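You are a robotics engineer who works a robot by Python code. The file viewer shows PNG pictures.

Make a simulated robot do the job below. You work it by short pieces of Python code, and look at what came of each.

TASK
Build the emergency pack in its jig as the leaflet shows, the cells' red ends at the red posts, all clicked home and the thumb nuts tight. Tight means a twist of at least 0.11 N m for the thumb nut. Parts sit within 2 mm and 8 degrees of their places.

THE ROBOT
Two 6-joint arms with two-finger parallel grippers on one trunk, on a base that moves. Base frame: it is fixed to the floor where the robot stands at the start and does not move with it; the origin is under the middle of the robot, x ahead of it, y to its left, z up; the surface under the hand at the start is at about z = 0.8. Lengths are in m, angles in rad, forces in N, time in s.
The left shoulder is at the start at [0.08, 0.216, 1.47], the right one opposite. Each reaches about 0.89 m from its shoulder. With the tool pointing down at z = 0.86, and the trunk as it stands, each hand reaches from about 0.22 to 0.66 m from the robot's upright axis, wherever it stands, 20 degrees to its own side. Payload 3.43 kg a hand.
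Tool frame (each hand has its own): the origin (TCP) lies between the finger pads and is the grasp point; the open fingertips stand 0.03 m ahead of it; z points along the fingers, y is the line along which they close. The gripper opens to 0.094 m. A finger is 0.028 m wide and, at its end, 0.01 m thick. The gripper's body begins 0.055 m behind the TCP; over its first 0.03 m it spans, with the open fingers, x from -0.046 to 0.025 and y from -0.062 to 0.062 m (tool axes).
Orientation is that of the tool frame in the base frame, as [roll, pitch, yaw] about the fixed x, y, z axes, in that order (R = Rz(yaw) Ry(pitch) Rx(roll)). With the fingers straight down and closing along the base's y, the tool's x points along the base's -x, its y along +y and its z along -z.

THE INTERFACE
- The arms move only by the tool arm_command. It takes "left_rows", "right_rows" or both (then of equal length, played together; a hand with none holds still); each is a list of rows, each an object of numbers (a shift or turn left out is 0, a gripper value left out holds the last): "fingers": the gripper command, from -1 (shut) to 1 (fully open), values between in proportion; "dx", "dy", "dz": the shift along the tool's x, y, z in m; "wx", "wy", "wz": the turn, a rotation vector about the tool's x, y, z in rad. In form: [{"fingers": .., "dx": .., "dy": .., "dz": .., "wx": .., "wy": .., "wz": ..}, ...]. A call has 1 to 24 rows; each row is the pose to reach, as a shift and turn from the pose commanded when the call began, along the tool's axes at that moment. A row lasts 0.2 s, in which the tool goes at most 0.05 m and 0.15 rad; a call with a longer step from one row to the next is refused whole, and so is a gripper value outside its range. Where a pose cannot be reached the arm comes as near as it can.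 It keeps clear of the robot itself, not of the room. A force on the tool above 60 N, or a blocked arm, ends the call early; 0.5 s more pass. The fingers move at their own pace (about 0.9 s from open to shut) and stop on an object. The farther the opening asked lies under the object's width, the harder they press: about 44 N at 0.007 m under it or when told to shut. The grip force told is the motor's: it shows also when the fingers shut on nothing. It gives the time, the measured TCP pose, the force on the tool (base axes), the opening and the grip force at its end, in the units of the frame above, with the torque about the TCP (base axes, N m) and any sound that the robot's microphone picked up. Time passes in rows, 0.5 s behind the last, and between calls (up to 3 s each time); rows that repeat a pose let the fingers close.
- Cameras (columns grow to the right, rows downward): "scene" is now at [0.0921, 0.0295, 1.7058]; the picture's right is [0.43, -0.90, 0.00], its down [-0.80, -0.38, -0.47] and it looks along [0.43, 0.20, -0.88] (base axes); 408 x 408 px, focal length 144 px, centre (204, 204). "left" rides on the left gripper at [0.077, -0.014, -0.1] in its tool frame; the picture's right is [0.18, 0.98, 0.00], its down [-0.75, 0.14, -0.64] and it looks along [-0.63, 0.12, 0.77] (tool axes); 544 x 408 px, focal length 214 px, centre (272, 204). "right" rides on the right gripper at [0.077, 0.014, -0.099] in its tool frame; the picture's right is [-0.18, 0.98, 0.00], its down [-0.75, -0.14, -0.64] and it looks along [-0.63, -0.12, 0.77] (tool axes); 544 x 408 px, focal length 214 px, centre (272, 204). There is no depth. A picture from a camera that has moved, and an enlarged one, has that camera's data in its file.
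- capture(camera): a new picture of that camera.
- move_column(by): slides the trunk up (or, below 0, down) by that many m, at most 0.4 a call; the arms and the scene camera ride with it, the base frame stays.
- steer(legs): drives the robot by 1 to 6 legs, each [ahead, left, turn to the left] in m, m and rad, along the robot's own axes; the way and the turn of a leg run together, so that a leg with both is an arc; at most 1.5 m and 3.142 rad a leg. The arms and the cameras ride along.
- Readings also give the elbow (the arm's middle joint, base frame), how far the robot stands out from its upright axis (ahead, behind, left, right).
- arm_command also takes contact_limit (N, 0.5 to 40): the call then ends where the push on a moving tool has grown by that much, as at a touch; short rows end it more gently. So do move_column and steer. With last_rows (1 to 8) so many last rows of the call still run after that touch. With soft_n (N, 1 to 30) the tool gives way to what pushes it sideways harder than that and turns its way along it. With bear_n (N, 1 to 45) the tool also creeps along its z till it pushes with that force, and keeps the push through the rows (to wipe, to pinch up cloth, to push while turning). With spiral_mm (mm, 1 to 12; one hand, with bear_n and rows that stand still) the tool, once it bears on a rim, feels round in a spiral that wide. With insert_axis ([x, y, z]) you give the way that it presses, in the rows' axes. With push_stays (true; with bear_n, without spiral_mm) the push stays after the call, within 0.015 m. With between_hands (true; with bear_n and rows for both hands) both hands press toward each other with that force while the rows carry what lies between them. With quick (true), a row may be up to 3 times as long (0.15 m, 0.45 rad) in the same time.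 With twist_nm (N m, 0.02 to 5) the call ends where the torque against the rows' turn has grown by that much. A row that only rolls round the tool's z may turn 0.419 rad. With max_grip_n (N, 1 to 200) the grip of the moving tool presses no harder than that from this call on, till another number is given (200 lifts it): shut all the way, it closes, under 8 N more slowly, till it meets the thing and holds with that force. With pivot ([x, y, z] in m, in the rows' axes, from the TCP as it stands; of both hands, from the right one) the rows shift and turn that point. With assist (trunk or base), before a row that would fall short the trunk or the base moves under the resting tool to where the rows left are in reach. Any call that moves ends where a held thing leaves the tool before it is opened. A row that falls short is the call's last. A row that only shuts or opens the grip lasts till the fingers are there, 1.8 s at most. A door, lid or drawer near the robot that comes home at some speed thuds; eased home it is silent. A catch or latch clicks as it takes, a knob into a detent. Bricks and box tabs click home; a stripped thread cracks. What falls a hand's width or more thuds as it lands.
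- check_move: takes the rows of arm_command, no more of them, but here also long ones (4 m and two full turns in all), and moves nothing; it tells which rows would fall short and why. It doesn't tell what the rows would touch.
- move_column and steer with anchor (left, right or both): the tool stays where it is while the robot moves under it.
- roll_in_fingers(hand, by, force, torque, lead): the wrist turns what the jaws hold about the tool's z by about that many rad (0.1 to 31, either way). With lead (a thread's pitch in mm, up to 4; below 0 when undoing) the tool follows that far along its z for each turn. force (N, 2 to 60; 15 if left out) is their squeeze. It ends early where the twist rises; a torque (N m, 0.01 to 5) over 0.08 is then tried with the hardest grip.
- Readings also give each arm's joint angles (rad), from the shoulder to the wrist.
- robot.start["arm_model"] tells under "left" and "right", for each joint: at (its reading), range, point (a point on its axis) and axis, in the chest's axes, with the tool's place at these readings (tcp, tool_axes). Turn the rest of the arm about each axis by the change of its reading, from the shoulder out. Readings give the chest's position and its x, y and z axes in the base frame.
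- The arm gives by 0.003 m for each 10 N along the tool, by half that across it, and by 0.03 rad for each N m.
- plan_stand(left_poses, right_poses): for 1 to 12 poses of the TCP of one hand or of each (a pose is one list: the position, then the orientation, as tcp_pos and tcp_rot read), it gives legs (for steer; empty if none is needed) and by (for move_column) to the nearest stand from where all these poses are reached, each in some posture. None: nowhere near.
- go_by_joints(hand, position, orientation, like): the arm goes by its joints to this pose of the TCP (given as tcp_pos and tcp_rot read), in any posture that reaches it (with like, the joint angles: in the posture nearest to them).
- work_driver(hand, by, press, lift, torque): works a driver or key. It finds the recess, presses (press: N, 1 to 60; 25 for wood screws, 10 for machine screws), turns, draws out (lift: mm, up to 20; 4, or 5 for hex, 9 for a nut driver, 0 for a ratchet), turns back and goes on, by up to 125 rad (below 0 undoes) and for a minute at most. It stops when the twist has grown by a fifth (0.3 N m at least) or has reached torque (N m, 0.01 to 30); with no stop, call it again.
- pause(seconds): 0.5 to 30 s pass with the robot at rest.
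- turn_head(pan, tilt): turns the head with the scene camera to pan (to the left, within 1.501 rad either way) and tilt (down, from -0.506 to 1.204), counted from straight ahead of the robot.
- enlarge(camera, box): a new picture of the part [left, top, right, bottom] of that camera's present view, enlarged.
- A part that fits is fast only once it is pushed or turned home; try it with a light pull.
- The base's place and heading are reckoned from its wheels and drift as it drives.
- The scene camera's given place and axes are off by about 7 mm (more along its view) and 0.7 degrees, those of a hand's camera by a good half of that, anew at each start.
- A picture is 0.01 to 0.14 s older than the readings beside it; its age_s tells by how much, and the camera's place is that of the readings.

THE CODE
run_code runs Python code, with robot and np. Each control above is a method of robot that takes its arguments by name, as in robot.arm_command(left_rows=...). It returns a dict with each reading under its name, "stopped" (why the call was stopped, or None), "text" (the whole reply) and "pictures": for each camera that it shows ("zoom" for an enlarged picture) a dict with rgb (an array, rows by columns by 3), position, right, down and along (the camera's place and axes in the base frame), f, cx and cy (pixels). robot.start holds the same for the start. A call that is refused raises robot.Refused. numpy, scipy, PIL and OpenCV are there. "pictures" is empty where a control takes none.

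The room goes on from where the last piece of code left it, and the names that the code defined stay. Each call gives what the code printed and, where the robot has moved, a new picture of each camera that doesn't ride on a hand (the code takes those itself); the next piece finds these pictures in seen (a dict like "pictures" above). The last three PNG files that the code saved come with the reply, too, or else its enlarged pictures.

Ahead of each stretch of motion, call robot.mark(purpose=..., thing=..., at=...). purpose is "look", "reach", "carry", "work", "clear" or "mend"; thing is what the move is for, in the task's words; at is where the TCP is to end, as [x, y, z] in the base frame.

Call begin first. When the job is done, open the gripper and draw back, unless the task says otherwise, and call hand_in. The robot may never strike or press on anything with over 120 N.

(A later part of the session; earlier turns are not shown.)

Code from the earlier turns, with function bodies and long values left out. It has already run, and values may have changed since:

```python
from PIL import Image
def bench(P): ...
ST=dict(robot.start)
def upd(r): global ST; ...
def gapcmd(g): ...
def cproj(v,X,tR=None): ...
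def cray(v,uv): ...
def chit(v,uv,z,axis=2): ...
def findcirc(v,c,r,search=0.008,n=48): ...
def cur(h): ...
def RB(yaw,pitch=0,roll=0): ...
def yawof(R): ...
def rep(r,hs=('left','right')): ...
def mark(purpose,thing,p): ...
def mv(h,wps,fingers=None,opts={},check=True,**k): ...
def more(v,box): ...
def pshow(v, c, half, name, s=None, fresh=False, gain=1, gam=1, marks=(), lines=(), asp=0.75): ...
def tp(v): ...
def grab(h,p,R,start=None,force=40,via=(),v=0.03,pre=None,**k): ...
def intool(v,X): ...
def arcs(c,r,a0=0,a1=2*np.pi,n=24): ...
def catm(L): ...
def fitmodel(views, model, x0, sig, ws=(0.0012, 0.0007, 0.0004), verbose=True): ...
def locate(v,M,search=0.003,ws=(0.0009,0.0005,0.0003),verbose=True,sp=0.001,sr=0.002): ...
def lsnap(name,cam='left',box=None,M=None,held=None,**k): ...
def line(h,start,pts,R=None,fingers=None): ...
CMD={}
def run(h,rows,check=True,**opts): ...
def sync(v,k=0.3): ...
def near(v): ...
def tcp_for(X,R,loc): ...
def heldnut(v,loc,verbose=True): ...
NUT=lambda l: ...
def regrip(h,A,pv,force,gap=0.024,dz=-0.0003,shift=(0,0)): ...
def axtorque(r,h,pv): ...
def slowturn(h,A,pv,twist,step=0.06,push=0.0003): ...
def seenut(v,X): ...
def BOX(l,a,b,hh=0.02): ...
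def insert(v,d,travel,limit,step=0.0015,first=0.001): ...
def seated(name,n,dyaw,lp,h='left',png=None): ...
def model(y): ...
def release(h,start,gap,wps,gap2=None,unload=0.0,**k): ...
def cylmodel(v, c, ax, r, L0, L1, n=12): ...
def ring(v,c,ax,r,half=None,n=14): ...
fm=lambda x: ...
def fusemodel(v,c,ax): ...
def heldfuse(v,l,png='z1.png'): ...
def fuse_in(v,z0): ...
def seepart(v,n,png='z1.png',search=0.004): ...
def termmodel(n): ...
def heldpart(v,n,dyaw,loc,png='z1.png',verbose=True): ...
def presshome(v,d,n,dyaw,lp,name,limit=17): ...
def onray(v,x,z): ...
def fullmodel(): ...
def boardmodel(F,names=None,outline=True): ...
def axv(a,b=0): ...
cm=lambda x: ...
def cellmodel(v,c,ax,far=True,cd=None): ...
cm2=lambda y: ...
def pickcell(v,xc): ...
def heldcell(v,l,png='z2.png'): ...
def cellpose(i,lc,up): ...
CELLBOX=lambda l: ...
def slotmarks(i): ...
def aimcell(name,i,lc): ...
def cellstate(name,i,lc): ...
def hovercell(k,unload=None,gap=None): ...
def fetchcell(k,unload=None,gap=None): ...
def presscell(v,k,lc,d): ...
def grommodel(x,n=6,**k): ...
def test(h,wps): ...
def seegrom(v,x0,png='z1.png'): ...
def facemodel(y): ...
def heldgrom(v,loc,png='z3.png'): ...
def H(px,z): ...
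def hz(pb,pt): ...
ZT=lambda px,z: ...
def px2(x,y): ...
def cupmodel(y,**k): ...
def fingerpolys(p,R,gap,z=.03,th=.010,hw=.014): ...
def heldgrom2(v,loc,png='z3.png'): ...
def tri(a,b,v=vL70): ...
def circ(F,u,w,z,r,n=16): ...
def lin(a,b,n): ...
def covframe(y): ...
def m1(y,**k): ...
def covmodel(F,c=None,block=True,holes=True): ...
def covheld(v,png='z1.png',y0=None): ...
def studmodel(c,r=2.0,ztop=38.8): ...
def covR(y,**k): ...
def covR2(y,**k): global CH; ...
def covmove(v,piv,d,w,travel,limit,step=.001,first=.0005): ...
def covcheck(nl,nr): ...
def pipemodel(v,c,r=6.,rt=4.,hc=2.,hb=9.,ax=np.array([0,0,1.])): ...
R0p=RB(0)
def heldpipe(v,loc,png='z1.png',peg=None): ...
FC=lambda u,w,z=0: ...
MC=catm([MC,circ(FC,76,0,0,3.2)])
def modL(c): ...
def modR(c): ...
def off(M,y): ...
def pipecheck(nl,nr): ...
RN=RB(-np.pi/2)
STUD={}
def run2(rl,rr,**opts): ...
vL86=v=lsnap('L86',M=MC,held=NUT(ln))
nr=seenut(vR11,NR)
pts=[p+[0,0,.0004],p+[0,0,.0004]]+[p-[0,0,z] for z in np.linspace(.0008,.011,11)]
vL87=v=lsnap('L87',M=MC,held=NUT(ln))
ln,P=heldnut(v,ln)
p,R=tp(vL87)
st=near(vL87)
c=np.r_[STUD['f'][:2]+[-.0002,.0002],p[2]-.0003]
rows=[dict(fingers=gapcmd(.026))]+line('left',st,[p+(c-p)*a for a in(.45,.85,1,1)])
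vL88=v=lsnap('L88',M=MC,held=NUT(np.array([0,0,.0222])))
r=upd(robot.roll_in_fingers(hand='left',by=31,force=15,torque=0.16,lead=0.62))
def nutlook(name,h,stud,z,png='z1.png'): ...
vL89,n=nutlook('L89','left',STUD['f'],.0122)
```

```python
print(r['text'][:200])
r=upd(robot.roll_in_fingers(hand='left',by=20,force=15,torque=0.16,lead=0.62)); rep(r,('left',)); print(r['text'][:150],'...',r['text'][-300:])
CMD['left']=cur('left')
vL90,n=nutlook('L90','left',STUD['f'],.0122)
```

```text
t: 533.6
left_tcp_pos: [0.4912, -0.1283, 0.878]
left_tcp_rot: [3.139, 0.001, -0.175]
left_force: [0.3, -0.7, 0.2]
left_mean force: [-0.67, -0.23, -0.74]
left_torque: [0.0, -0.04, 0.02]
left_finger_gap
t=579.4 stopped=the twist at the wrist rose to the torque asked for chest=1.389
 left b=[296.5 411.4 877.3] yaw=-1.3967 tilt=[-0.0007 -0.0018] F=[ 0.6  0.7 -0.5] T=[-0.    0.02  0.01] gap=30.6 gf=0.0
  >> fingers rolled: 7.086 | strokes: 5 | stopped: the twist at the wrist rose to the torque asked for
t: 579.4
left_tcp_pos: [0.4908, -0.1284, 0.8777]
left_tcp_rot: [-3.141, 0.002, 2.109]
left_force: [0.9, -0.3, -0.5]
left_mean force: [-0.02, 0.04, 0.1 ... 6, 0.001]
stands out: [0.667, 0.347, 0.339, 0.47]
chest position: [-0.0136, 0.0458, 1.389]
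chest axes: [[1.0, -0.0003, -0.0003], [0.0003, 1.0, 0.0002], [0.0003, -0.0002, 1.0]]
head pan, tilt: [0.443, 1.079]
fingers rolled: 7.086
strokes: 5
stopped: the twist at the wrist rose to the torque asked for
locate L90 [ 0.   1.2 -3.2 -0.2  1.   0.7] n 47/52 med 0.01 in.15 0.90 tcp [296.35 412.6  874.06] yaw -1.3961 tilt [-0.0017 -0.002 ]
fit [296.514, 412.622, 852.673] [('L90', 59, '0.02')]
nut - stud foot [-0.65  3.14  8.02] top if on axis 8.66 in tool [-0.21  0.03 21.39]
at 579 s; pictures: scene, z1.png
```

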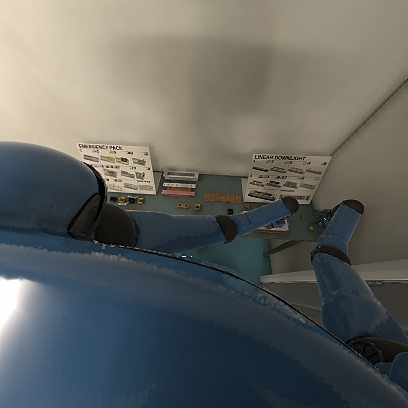

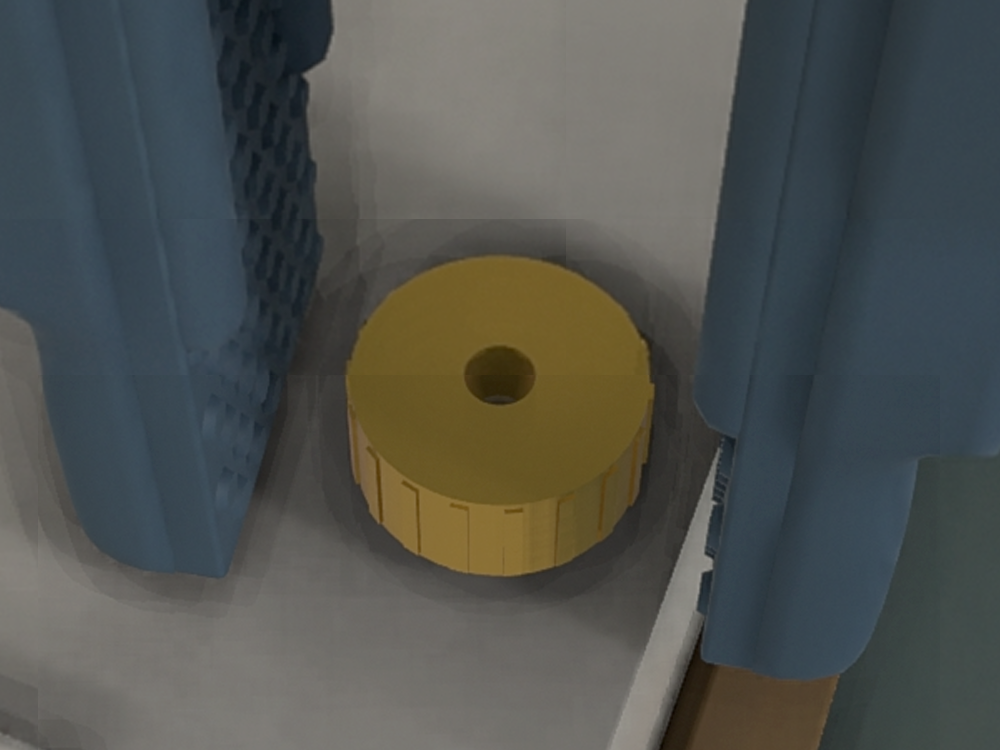

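```python
r=run('left',[dict(fingers=-1.0),dict(),dict()],check=False,max_grip_n=35)
T_0=bench(r['left_torque'])[2]
r=run('left',[dict(wz=a) for a in(.03,.06,.09,.12,.12)],check=False,twist_nm=0.2)
print('torque',bench(r['left_torque']),'before',T_0,[l for l in r['text'].split('\n') if 'left_mean' in l or 'heard' in l])
vL91=v=lsnap('L91',box=[227,115,317,183])
pshow(v,cproj(v,tp(v)[0]+tp(v)[1]@np.array([0,0,.0215])),50,'z1.png',gam=.8,fresh=True)
```

```text
t=580.6 stopped=None chest=1.389
 left b=[295.  411.3 879.3] yaw=-1.3967 tilt=[ 0.001 -0.002] F=[-0.3 -1.2  0.8] T=[0.   0.03 0.  ] gap=18.5 gf=31.9
t=582.5 stopped=None chest=1.389
 left b=[295.4 411.4 877.9] yaw=-1.5112 tilt=[-0.0005 -0.0017] F=[-0.8 -0.9 -0.1] T=[0.02 0.02 0.12] gap=18.5 gf=32.1
torque [0.01650122 0.01509006 0.12      ] before 0.0 []
at 583 s; pictures: scene, z1.png
```

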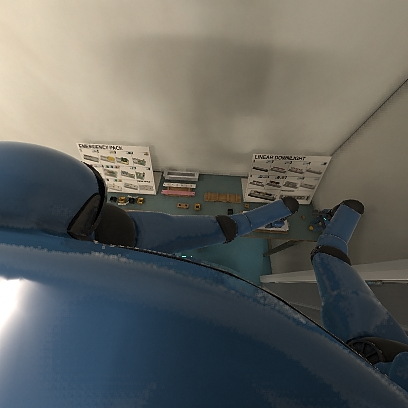

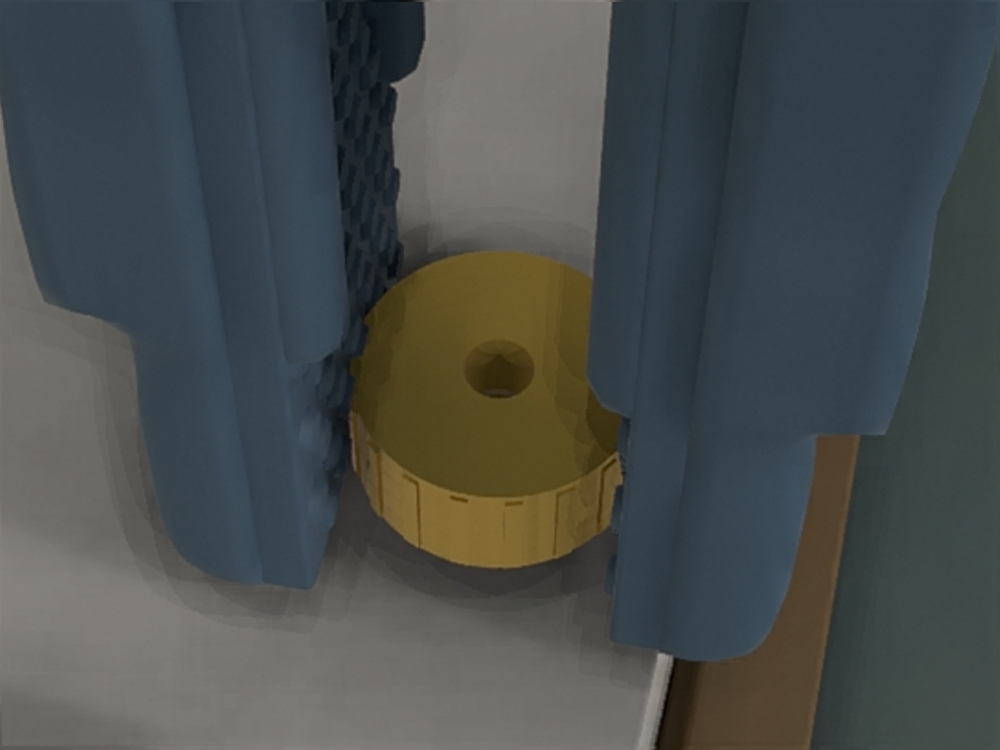

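```python
r=run('left',[dict(wz=a) for a in(.05,.10,.15,.20)],check=False,twist_nm=0.2)
print('torque',bench(r['left_torque']),[l for l in r['text'].split('\n') if 'heard' in l])
vL92=v=lsnap('L92',box=[227,115,317,183])
pshow(v,cproj(v,tp(v)[0]+tp(v)[1]@np.array([0,0,.0215])),50,'z1.png',gam=.8,fresh=True)
```

```text
t=583.7 stopped=None chest=1.389
 left b=[295.  412.8 878.9] yaw=-1.7066 tilt=[-0.0033 -0.0027] F=[ 0.8 -0.5  0.3] T=[0.   0.01 0.1 ] gap=18.5 gf=31.8
torque [0.00358248 0.00933627 0.1       ] []
at 584 s; pictures: scene, z1.png
```

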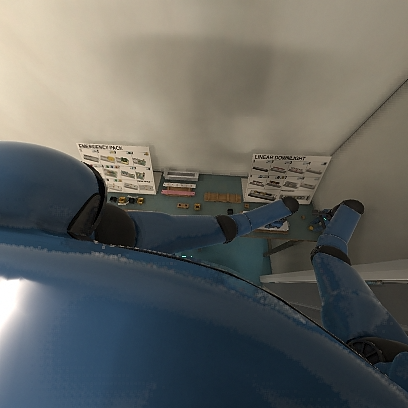

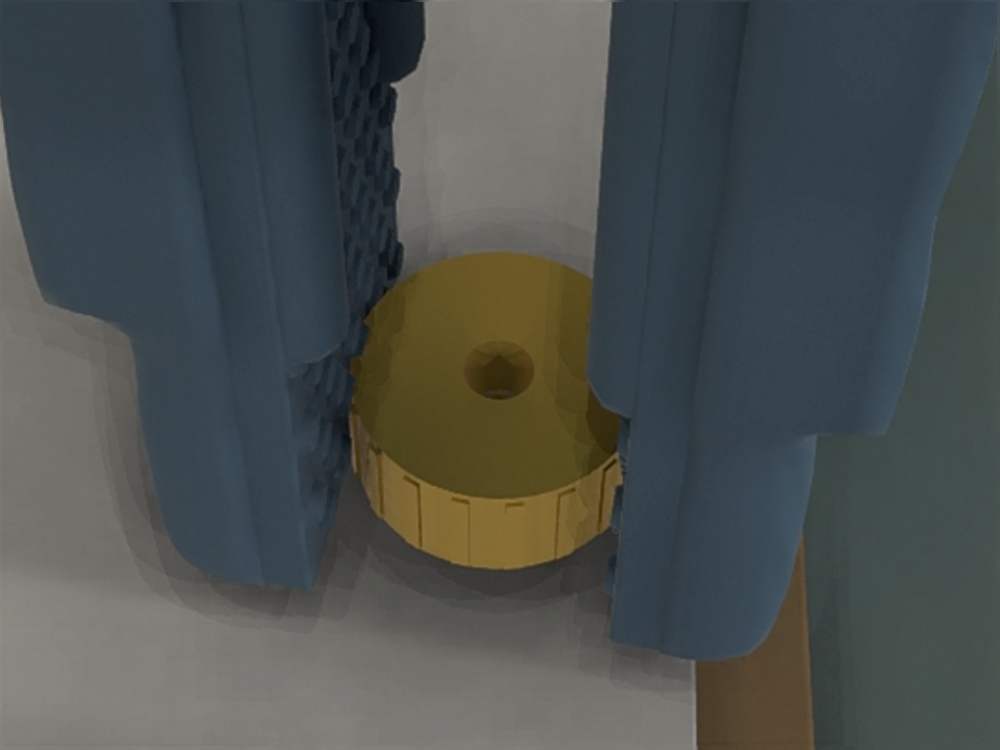

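```python
r=run('left',[dict(wz=a) for a in(.05,.10,.15,.20,.25)],check=False,twist_nm=0.2)
print('torque',bench(r['left_torque']),[l for l in r['text'].split('\n') if 'heard' in l])
vL93=v=lsnap('L93',box=[227,115,317,183])
pshow(v,cproj(v,tp(v)[0]+tp(v)[1]@np.array([0,0,.0215])),50,'z1.png',gam=.8,fresh=True)
```

```text
t=584.9 stopped=None chest=1.389
 left b=[295.5 410.8 878.5] yaw=-1.9575 tilt=[ 0.0035 -0.0044] F=[-1.2 -0.3  1.3] T=[-0.01 -0.02  0.23] gap=18.5 gf=32.2
torque [-0.00716495 -0.01867253  0.23      ] []
at 585 s; pictures: scene, z1.png
```

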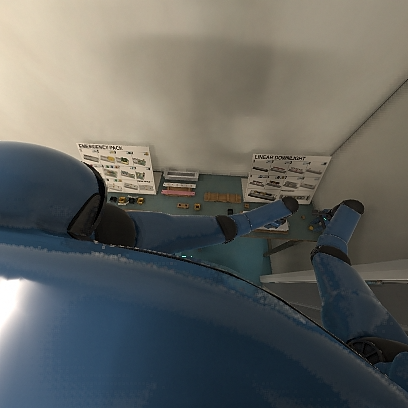

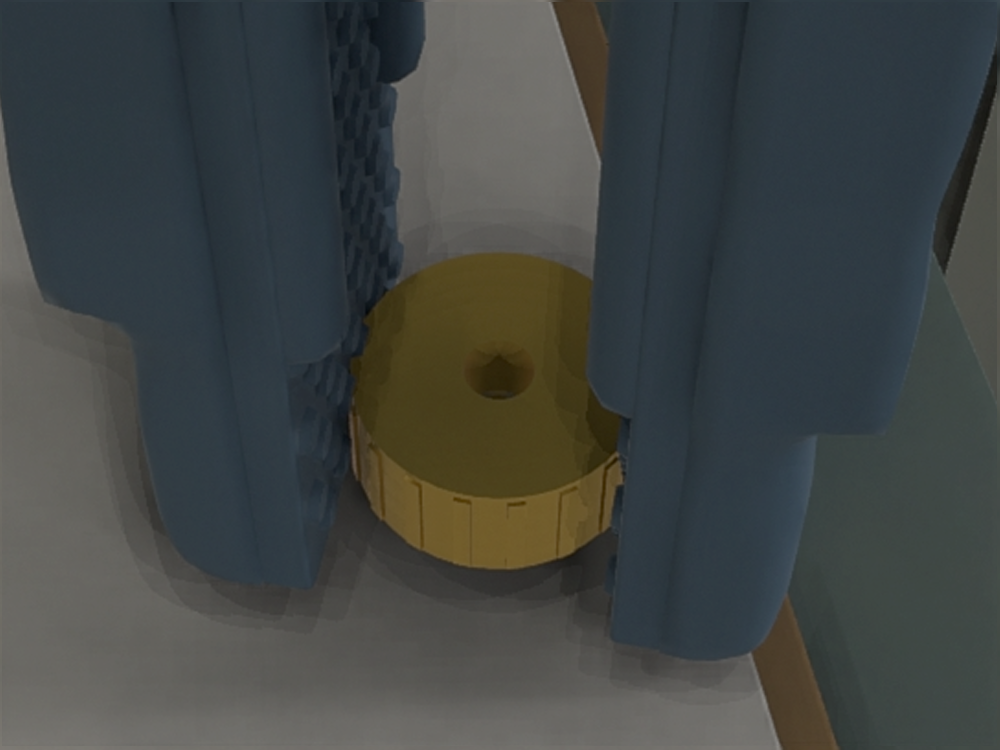

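```python
st=CMD['left']; p0,R0=st
LO=np.array([.085,.455,.925]); RLO=RB(-np.pi/2,.35)
mark('clear','thumb nut',LO)
r=release('left',st,0.028,[(p0+[0,0,.04],R0),(p0+[-.06,.01,.05],RB(-1.8,.05)),(LO,RLO)],gap2=.094,v=0.04,blend=.01)
vR12=w=lsnap('R12','right',box=[227,115,317,183]); more(w,[227,115,317,183]); nr=seenut(w,nr); print(intool(w,nr)*1000)
gr=nr+[0,0,.0215]
mark('reach','thumb nut',gr)
r=grab('right',gr,RN,start=near(w),force=25,via=[(gr+[0,0,.02],RN)],v=.013,blend=.002)
vR13=w=lsnap('R13','right'); more(w,[227,115,317,183])
lr,P=heldnut(w,[0,0,.0215])
pshow(w,cproj(w,tp(w)[0]+tp(w)[1]@lr),50,'z1.png',gam=.8,marks=P)
vL94=v=lsnap('L94')
Image.fromarray(v['full']['rgb'][::-1,::-1]).resize((1088,816),Image.LANCZOS).save('z2.png')
```

```text
t=587.6 stopped=None chest=1.389
 left b=[ 83.4 454.4 925.2] yaw=-1.5683 tilt=[0.3471 0.001 ] F=[ 0.2  0.3 -0.3] T=[ 0.02 -0.01 -0.02] gap=93.9 gf=0.0
fit [569.389, 427.789, 812.549] [('R12', 70, '0.01')]
[-3.32450631  3.05547345 55.57154929]
t=590.2 stopped=None chest=1.389
 right b=[569.1 427.  835. ] yaw=-1.5706 tilt=[-0.0027 -0.0027] F=[-0.  -0.3 -0.3] T=[-0.   -0.03  0.03] gap=18.6 gf=26.2
fit [-0.348, -0.113, 20.73, 0.363, -0.485] [('R13', 55, '0.02')]
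at 590 s; pictures: scene, z1.png, z2.png
```

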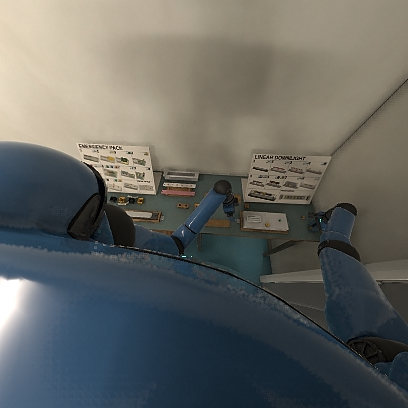

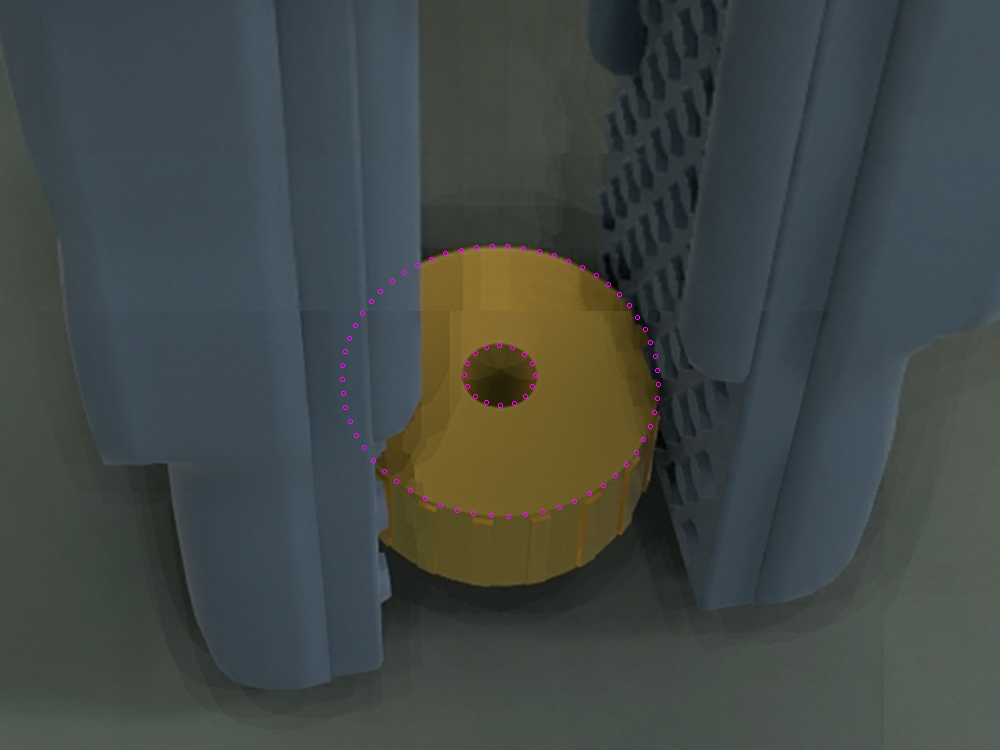

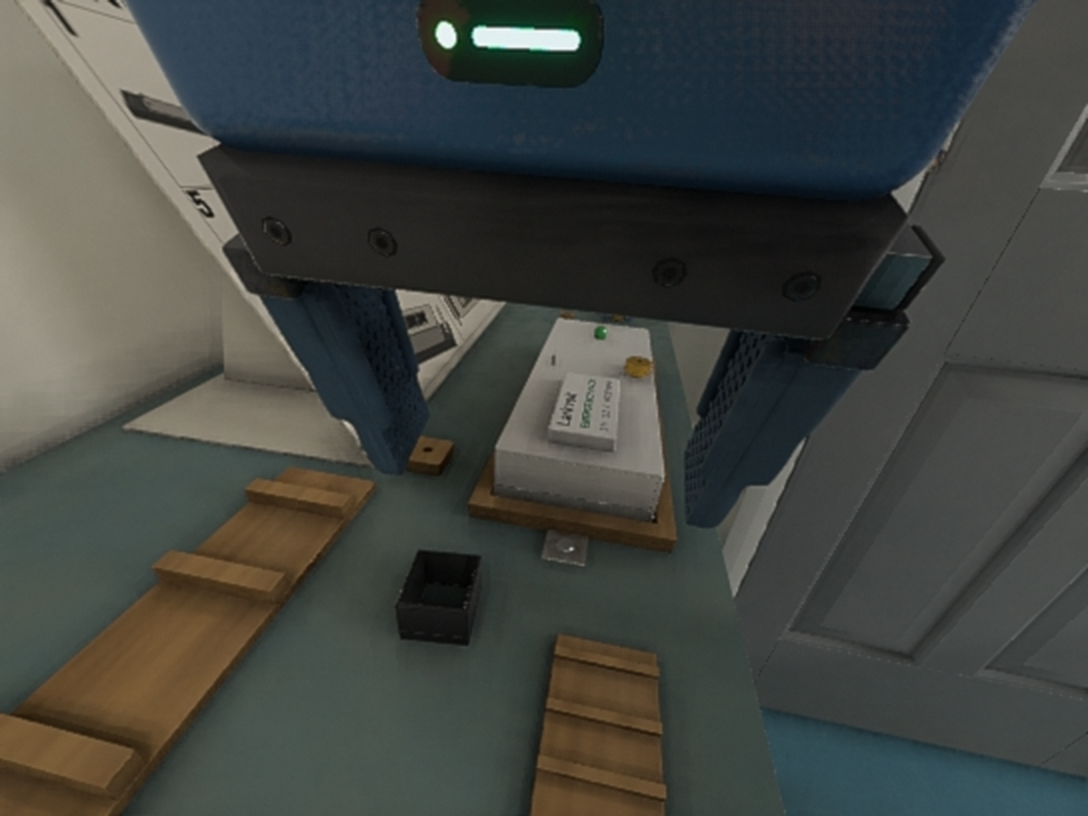

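```python
mark('carry','thumb nut',tcp_for(STUD['b']+[0,0,.012],R0p,lr))
p0,R0=CMD['right']
hv=tcp_for(STUD['b']+[0,.003,.008+.006+.012],R0p,lr); print(hv)
r=mv('right',[(p0+[-.004,0,.04],R0),([.51,.435,.908],RB(-1.3)),([.36,.475,.912],RB(-.15)),(hv+[0,0,.018],R0p),(hv,R0p)],start=CMD['right'],v=.04,w=.135,blend=.012)
vR14=w=lsnap('R14','right',M=MC,held=NUT(lr),search=.005); sync(w); more(w,[227,115,317,183])
lr,P=heldnut(w,lr); p,R=tp(w); print('nut top - stud foot',(p+R@lr-STUD['b'])*1000)
pshow(w,cproj(w,FC(0,0,0)),220,'z1.png',gam=.8,marks=np.r_[MC[0],[STUD['f']+[0,0,.012]]])
print('front nut by this camera',(seenut(w,STUD['f']+[0,0,.012])-STUD['f'])*1000)
vL95=v=lsnap('L95',box=[0,0,0,0]); fl=pshow(v,cproj(v,STUD['b']+[0,0,.012]),16,'z2.png',gam=.8,fresh=True)
```

```text
[0.29743725 0.48001575 0.89137884]
t=593.8 stopped=None chest=1.389
 right b=[298.3 481.5 892.5] yaw=-0.0041 tilt=[-0.0027 -0.0016] F=[0.1 0.2 0.8] T=[ 0.01 -0.05 -0.05] gap=18.6 gf=25.9
locate R14 [ 0.4 -3.  -1.  -1.8  0.4  1.4] n 102/105 med 0.02 in.15 0.94 tcp [298.54 478.41 891.42] yaw -0.0028 tilt [-0.0032 -0.0035]
  actual-cmd [ 1.1  -1.6   0.04] [-3.5  3.2 -2.8]
fit [-0.348, -0.131, 20.676, 0.135, 0.023] [('R14', 56, '0.03')]
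nut top - stud foot [ 1.0573125   1.32522236 26.09456642]
fit [296.453, 409.18, 857.444] [('R14', 76, '0.08')]
front nut by this camera [-0.71363118 -0.301284   12.7949648 ]
at 594 s; pictures: scene, z1.png, z2.png
```

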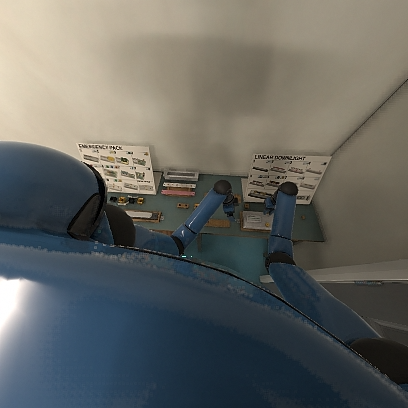

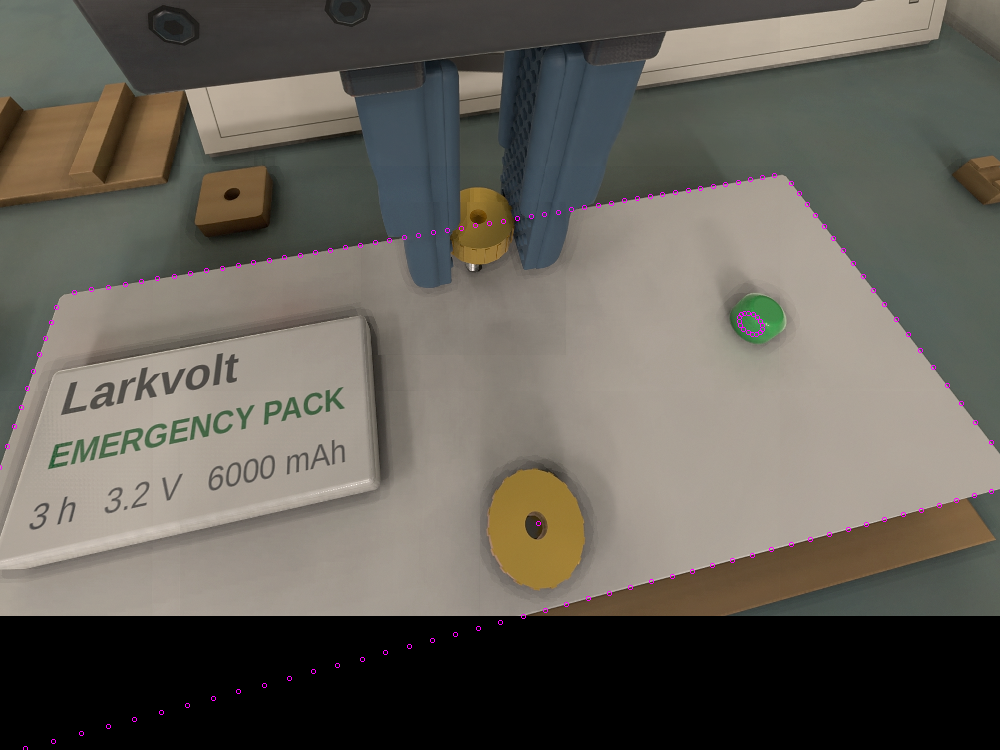

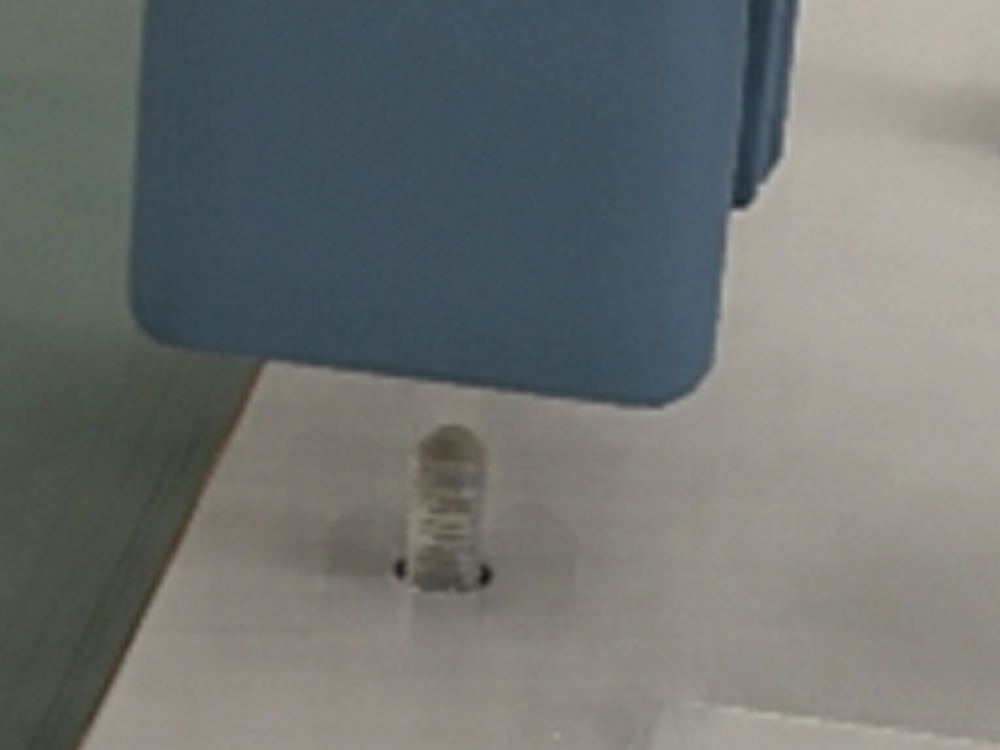

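```python
w=vR14; m=w.pop('mask')
yy=fitmodel([w],lambda y,**k:cylmodel(w,STUD['b']+[y[0]/1000,0,0],[0,0,1],.00195,.0005,.003,6),[-.3],[1],ws=(.0008,.0004,.0003)); w['mask']=m
pshow(w,cproj(w,STUD['b']),12,'z2.png',gam=.8,marks=cylmodel(w,STUD['b']+[yy[0]/1000,0,0],[0,0,1],.00195,.0005,.003,6)[0])
sb=STUD['b']+[np.clip(yy[0],-.8,.2)/1000,-.0001,0]
p,R=tp(w); d=sb-(p+R@lr); print(d*1000)
mark('work','thumb nut',tcp_for(sb+[0,0,.012],R0p,lr))
st=near(w); p=st[0]+[d[0],d[1],0]
pts=[p-[0,0,.001],p-[0,0,.003]]+[p-[0,0,z] for z in np.linspace(.004,.017,13)]
r=run('right',line('right',st,pts),contact_limit=4)
vR15=w=lsnap('R15','right',M=MC,held=NUT(lr)); more(w,[227,115,317,183])
lr,P=heldnut(w,lr); p,R=tp(w); print('nut top - stud foot',(p+R@lr-sb)*1000)
pshow(w,cproj(w,p+R@lr),50,'z1.png',gam=.8)
```

```text
fit [-0.661] [('R14', 12, '0.03')]
[ -1.71818982  -1.42522236 -26.09456642]
t=597.0 stopped=stopped in row 14 (right hand): the force on the tool changed by as much as was asked; the commanded pose now lies on the row's line, as far along as the tool got chest=1.389
 right b=[296.5 478.6 881.7] yaw=-0.0047 tilt=[-0.0013 -0.0029] F=[ 1.6 -0.3  2.2] T=[-0.01 -0.04  0.  ] gap=18.7 gf=26.2
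  >> stopped in row 14 (right hand): the force on the tool changed by as much as was asked; the commanded pose now lies on the row's line, as far along as the tool got
  (CMD reset)
locate R15 [ 0.6 -0.9 -1.5 -0.2  1.1 -2.5] n 105/108 med 0.01 in.15 0.94 tcp [297.19 477.6  880.1 ] yaw -0.0071 tilt [-0.0025 -0.003 ]
fit [-0.108, -0.047, 20.307, 0.006, 0.448] [('R15', 53, '0.03')]
nut top - stud foot [ 0.29889619  0.38673232 15.14710782]
at 597 s; pictures: scene, z2.png, z1.png
```

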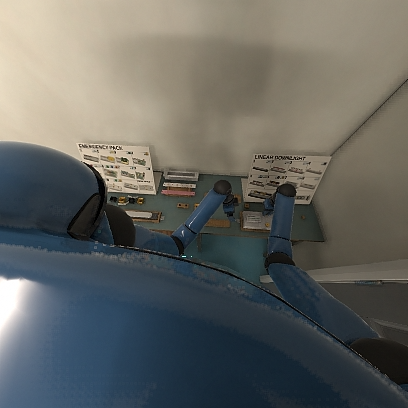

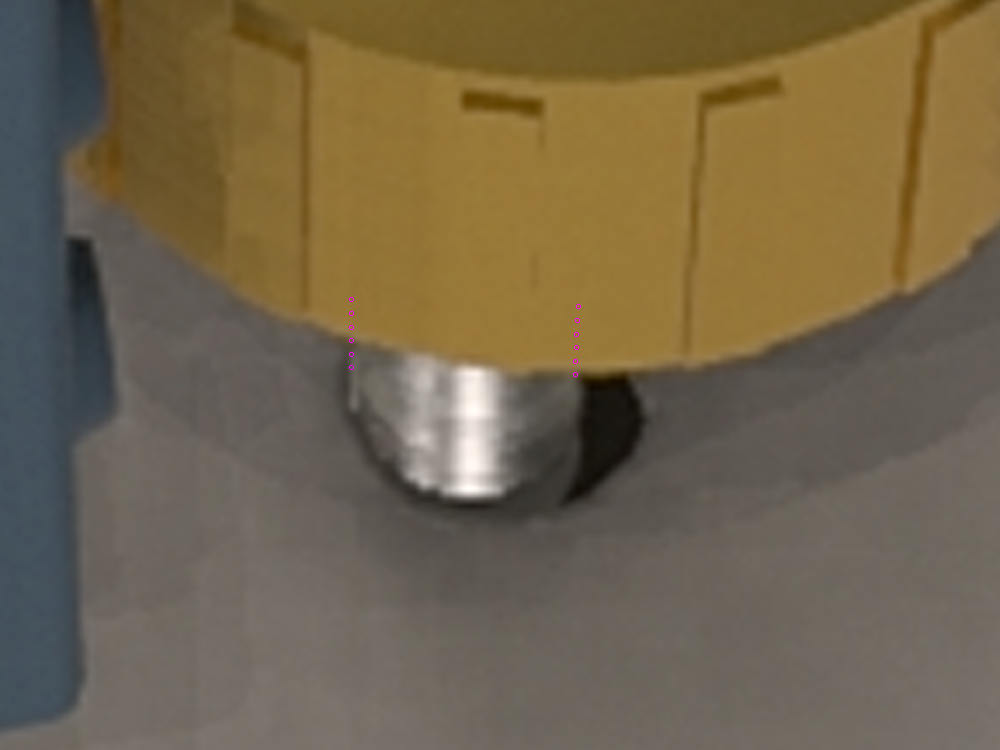

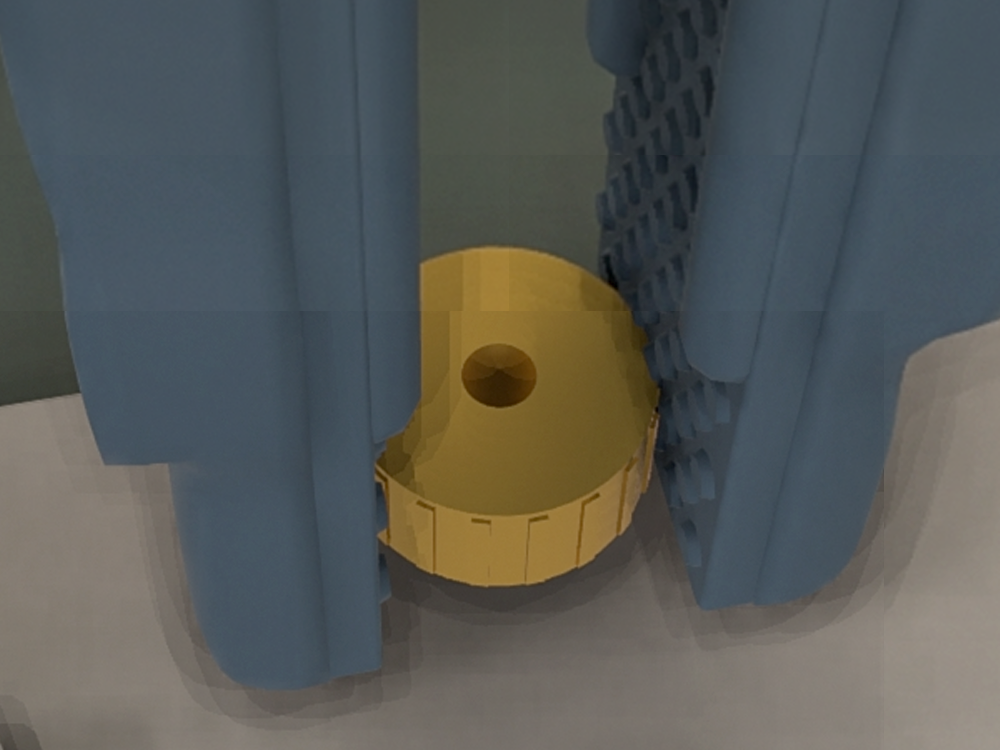

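```python
tot=0
for i in range(3):
    r=upd(robot.roll_in_fingers(hand='right',by=31 if i==0 else 20,force=15,torque=0.19,lead=0.62)); rep(r,('right',)); tot+=r.get('fingers rolled',0)
    if r['stopped'] is not None or tot>34: break
print(tot)
CMD['right']=cur('right')
vR16=w=lsnap('R16','right'); more(w,[227,115,317,183])
pshow(w,cproj(w,tp(w)[0]+tp(w)[1]@np.array([0,0,.0205])),50,'z1.png',gam=.8)
vL96=v=lsnap('L96',box=[0,0,0,0]); pshow(v,cproj(v,FC(0,0,8)),36,'z2.png',gam=.8,fresh=True)
```

```text
t=664.5 stopped=None chest=1.389
 right b=[297.6 478.6 877.9] yaw=-2.8053 tilt=[-0.0116  0.0026] F=[0.1 0.2 0. ] T=[-0.03 -0.04  0.02] gap=30.8 gf=0.0
  >> fingers rolled: 21.642 | strokes: 8
t=723.6 stopped=None chest=1.389
 right b=[298.2 480.2 878.5] yaw=-2.8057 tilt=[-0.0063 -0.006 ] F=[-0.6  0.6  0. ] T=[0.03 0.01 0.  ] gap=30.2 gf=0.0
  >> fingers rolled: 12.566 | strokes: 7
34.208
at 724 s; pictures: scene, z1.png, z2.png
```

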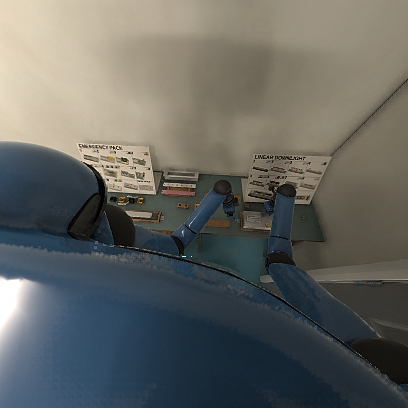

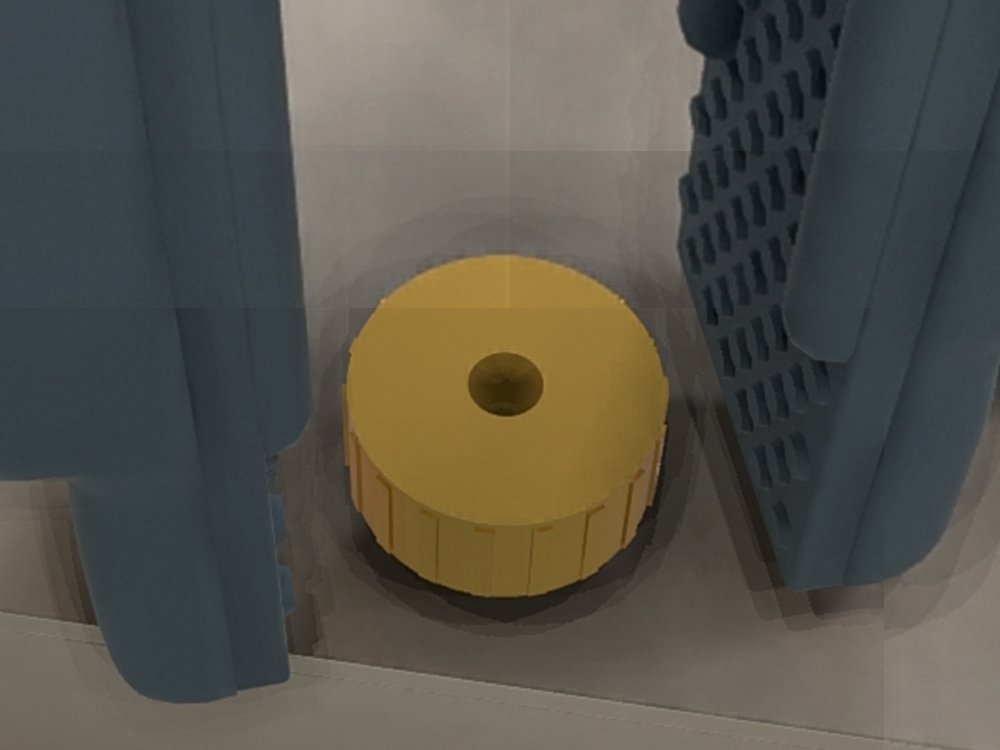

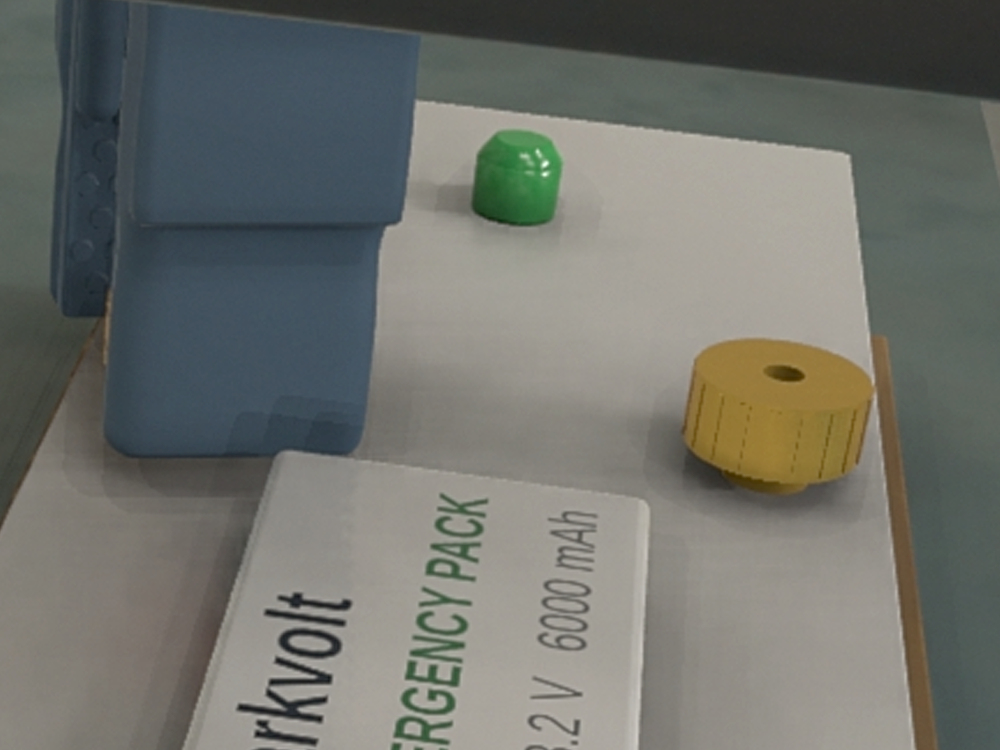

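```python
print(r['text'][-200:])
w=vR16; w['d']=w['d']+np.r_[.0005,-.002,-.0012,0,0,0]
MC2=catm([covmodel(FC,holes=False,block=True)])
locate(w,MC2,search=.004)
p,R=tp(w); print('tips over cover',(p[2]-.03-FC(0,0,0)[2])*1000)
l,P=heldnut(w,[0,0,.02]); print('back nut',(p+R@l-sb)*1000)
pshow(w,cproj(w,FC(0,0,0)),200,'z1.png',gam=.8,marks=MC2[0])
pshow(w,cproj(w,p+R@l),9,'z2.png',gam=.5,gain=1.5)
print(ST['right_joint angles'])
```

```text
47, 0.339, 0.342]
chest position: [-0.0138, 0.046, 1.389]
chest axes: [[1.0, -0.0003, -0.0002], [0.0003, 1.0, 0.0], [0.0002, 0.0, 1.0]]
head pan, tilt: [0.443, 1.079]
fingers rolled: 12.566
strokes: 7
locate R16 [-1.2 -1.8 -0.4 -0.7 -0.3  1.2] n 121/122 med 0.02 in.15 0.75 tcp [297.63 476.36 876.94] yaw -2.8046 tilt [-0.006  -0.0067]
tips over cover 2.2931881960945866
fit [0.985, -0.178, 20.085, -0.891, 0.742] [('R16', 56, '0.04')]
back nut [ 0.12183807 -0.16474227 12.20619786]
[-0.131, 0.398, 0.0, 1.333, 0.005, -1.738, 2.569]
at 724 s; pictures: z1.png, z2.png
```

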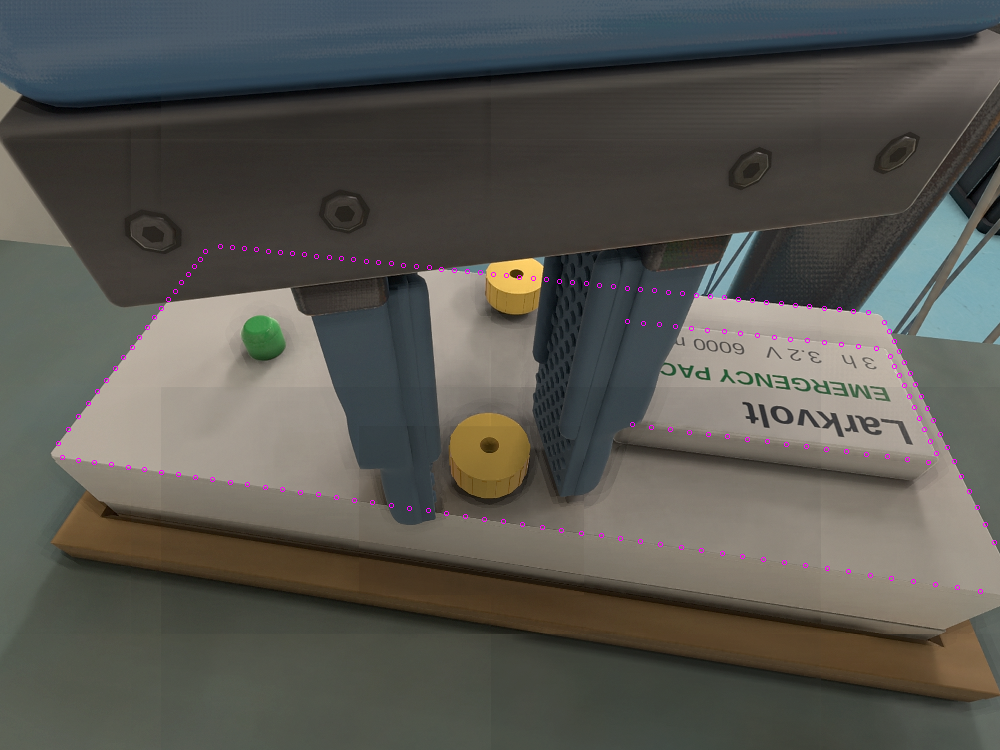

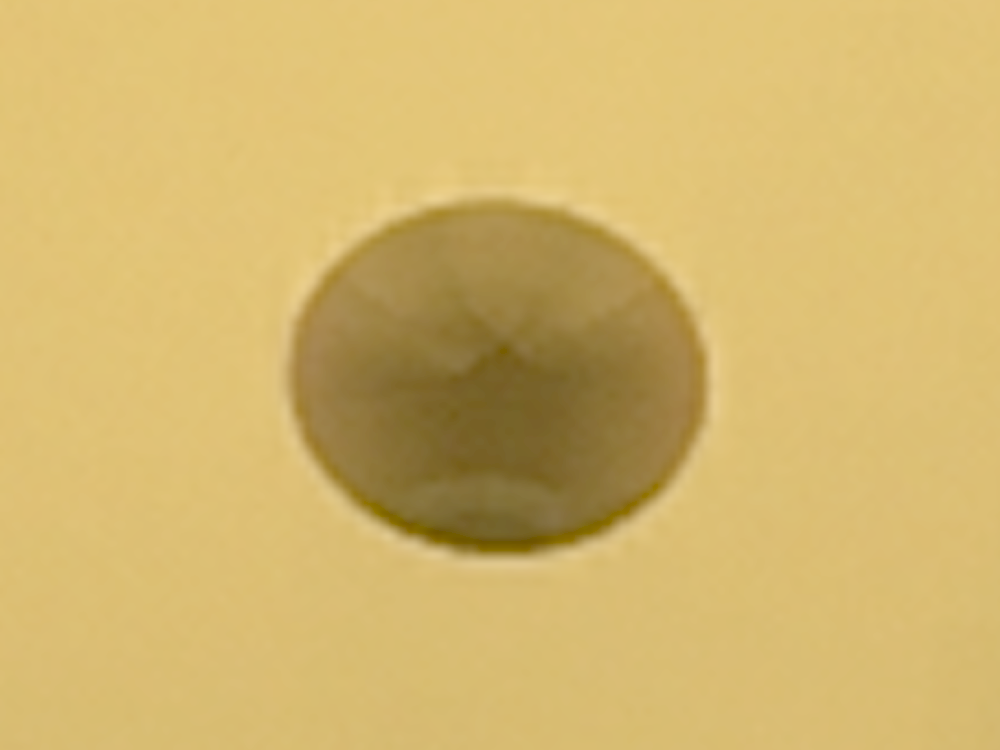

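```python
pv=[.0009,-.0002,0.02]
r=regrip('right',2.6,pv,35,gap=.030,dz=-.0006)
y0=yawof(cur('right')[1])
r=slowturn('right',1.44,pv,0.17,push=.0002)
print('turned',y0-yawof(cur('right')[1]),[l for l in r['text'].split('\n') if 'heard' in l])
vR17=w=lsnap('R17','right',box=[227,115,317,183])
pshow(w,cproj(w,tp(w)[0]+tp(w)[1]@np.array([0,0,.0205])),50,'z1.png',gam=.8,fresh=True)
```

```text
t=726.5 stopped=None chest=1.389
 right b=[298.  481.3 878.3] yaw=-0.2047 tilt=[-0.0081 -0.0056] F=[-0.6 -0.8  0.8] T=[-0.01  0.   -0.01] gap=18.9 gf=34.2
t=728.7 stopped=stopped in row 5 (right hand): the torque grew by the amount asked; the commanded pose is now the measured one chest=1.389
 right b=[297.  481.2 878.5] yaw=-0.4731 tilt=[-0.0066 -0.0058] F=[-0.5  0.5  0.5] T=[ 0.02 -0.02 -0.03] gap=18.8 gf=32.8
  >> stopped in row 5 (right hand): the torque grew by the amount asked; the commanded pose is now the measured one
  (CMD reset)
  torque about the axis -0.029
turned 0.2683708458688441 []
at 729 s; pictures: scene, z1.png
```

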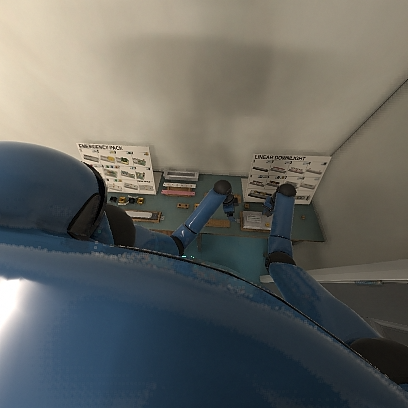

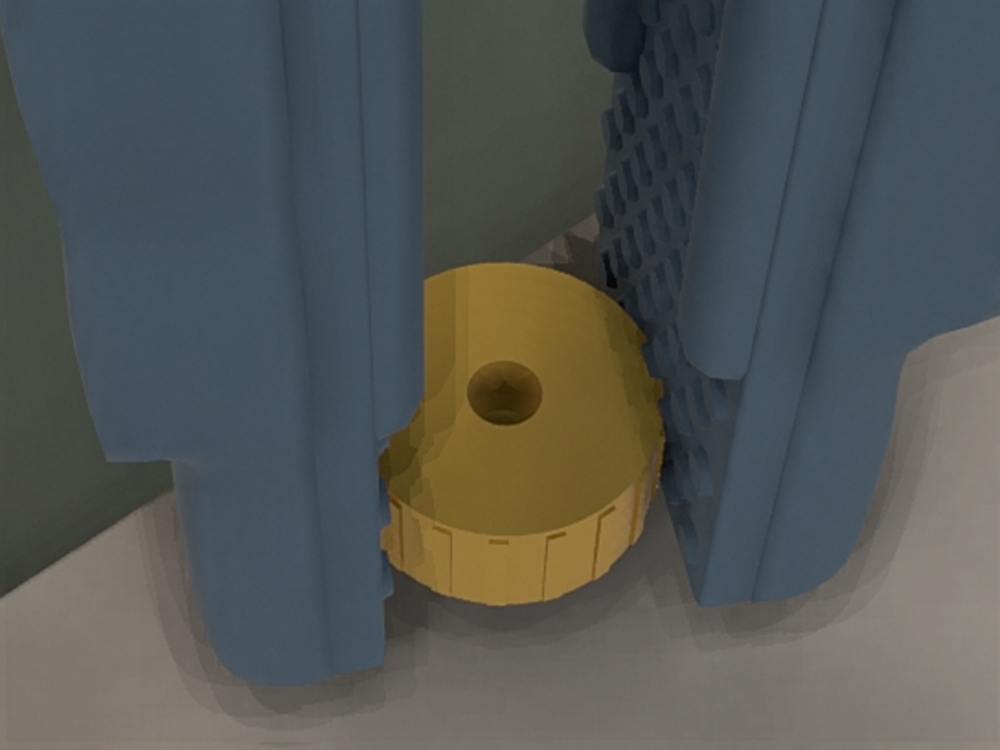

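```python
r=run('right',[dict(wz=a) for a in(.05,.10,.15)],check=False,pivot=pv,twist_nm=0.27)
print('torque about axis %.3f'%axtorque(r,'right',pv),[l for l in r['text'].split('\n') if 'heard' in l])
vR18=w=lsnap('R18','right',box=[227,115,317,183])
pshow(w,cproj(w,tp(w)[0]+tp(w)[1]@np.array([0,0,.0205])),50,'z1.png',gam=.8,fresh=True)
```

```text
t=729.8 stopped=stopped in row 3 (right hand): the torque grew by the amount asked; the commanded pose is now the measured one chest=1.389
 right b=[298.  482.  877.9] yaw=-0.5516 tilt=[-0.0042 -0.0065] F=[-0.6  0.2  0. ] T=[ 0.04  0.04 -0.02] gap=18.8 gf=32.9
  >> stopped in row 3 (right hand): the torque grew by the amount asked; the commanded pose is now the measured one
  (CMD reset)
torque about axis -0.019 []
at 730 s; pictures: scene, z1.png
```

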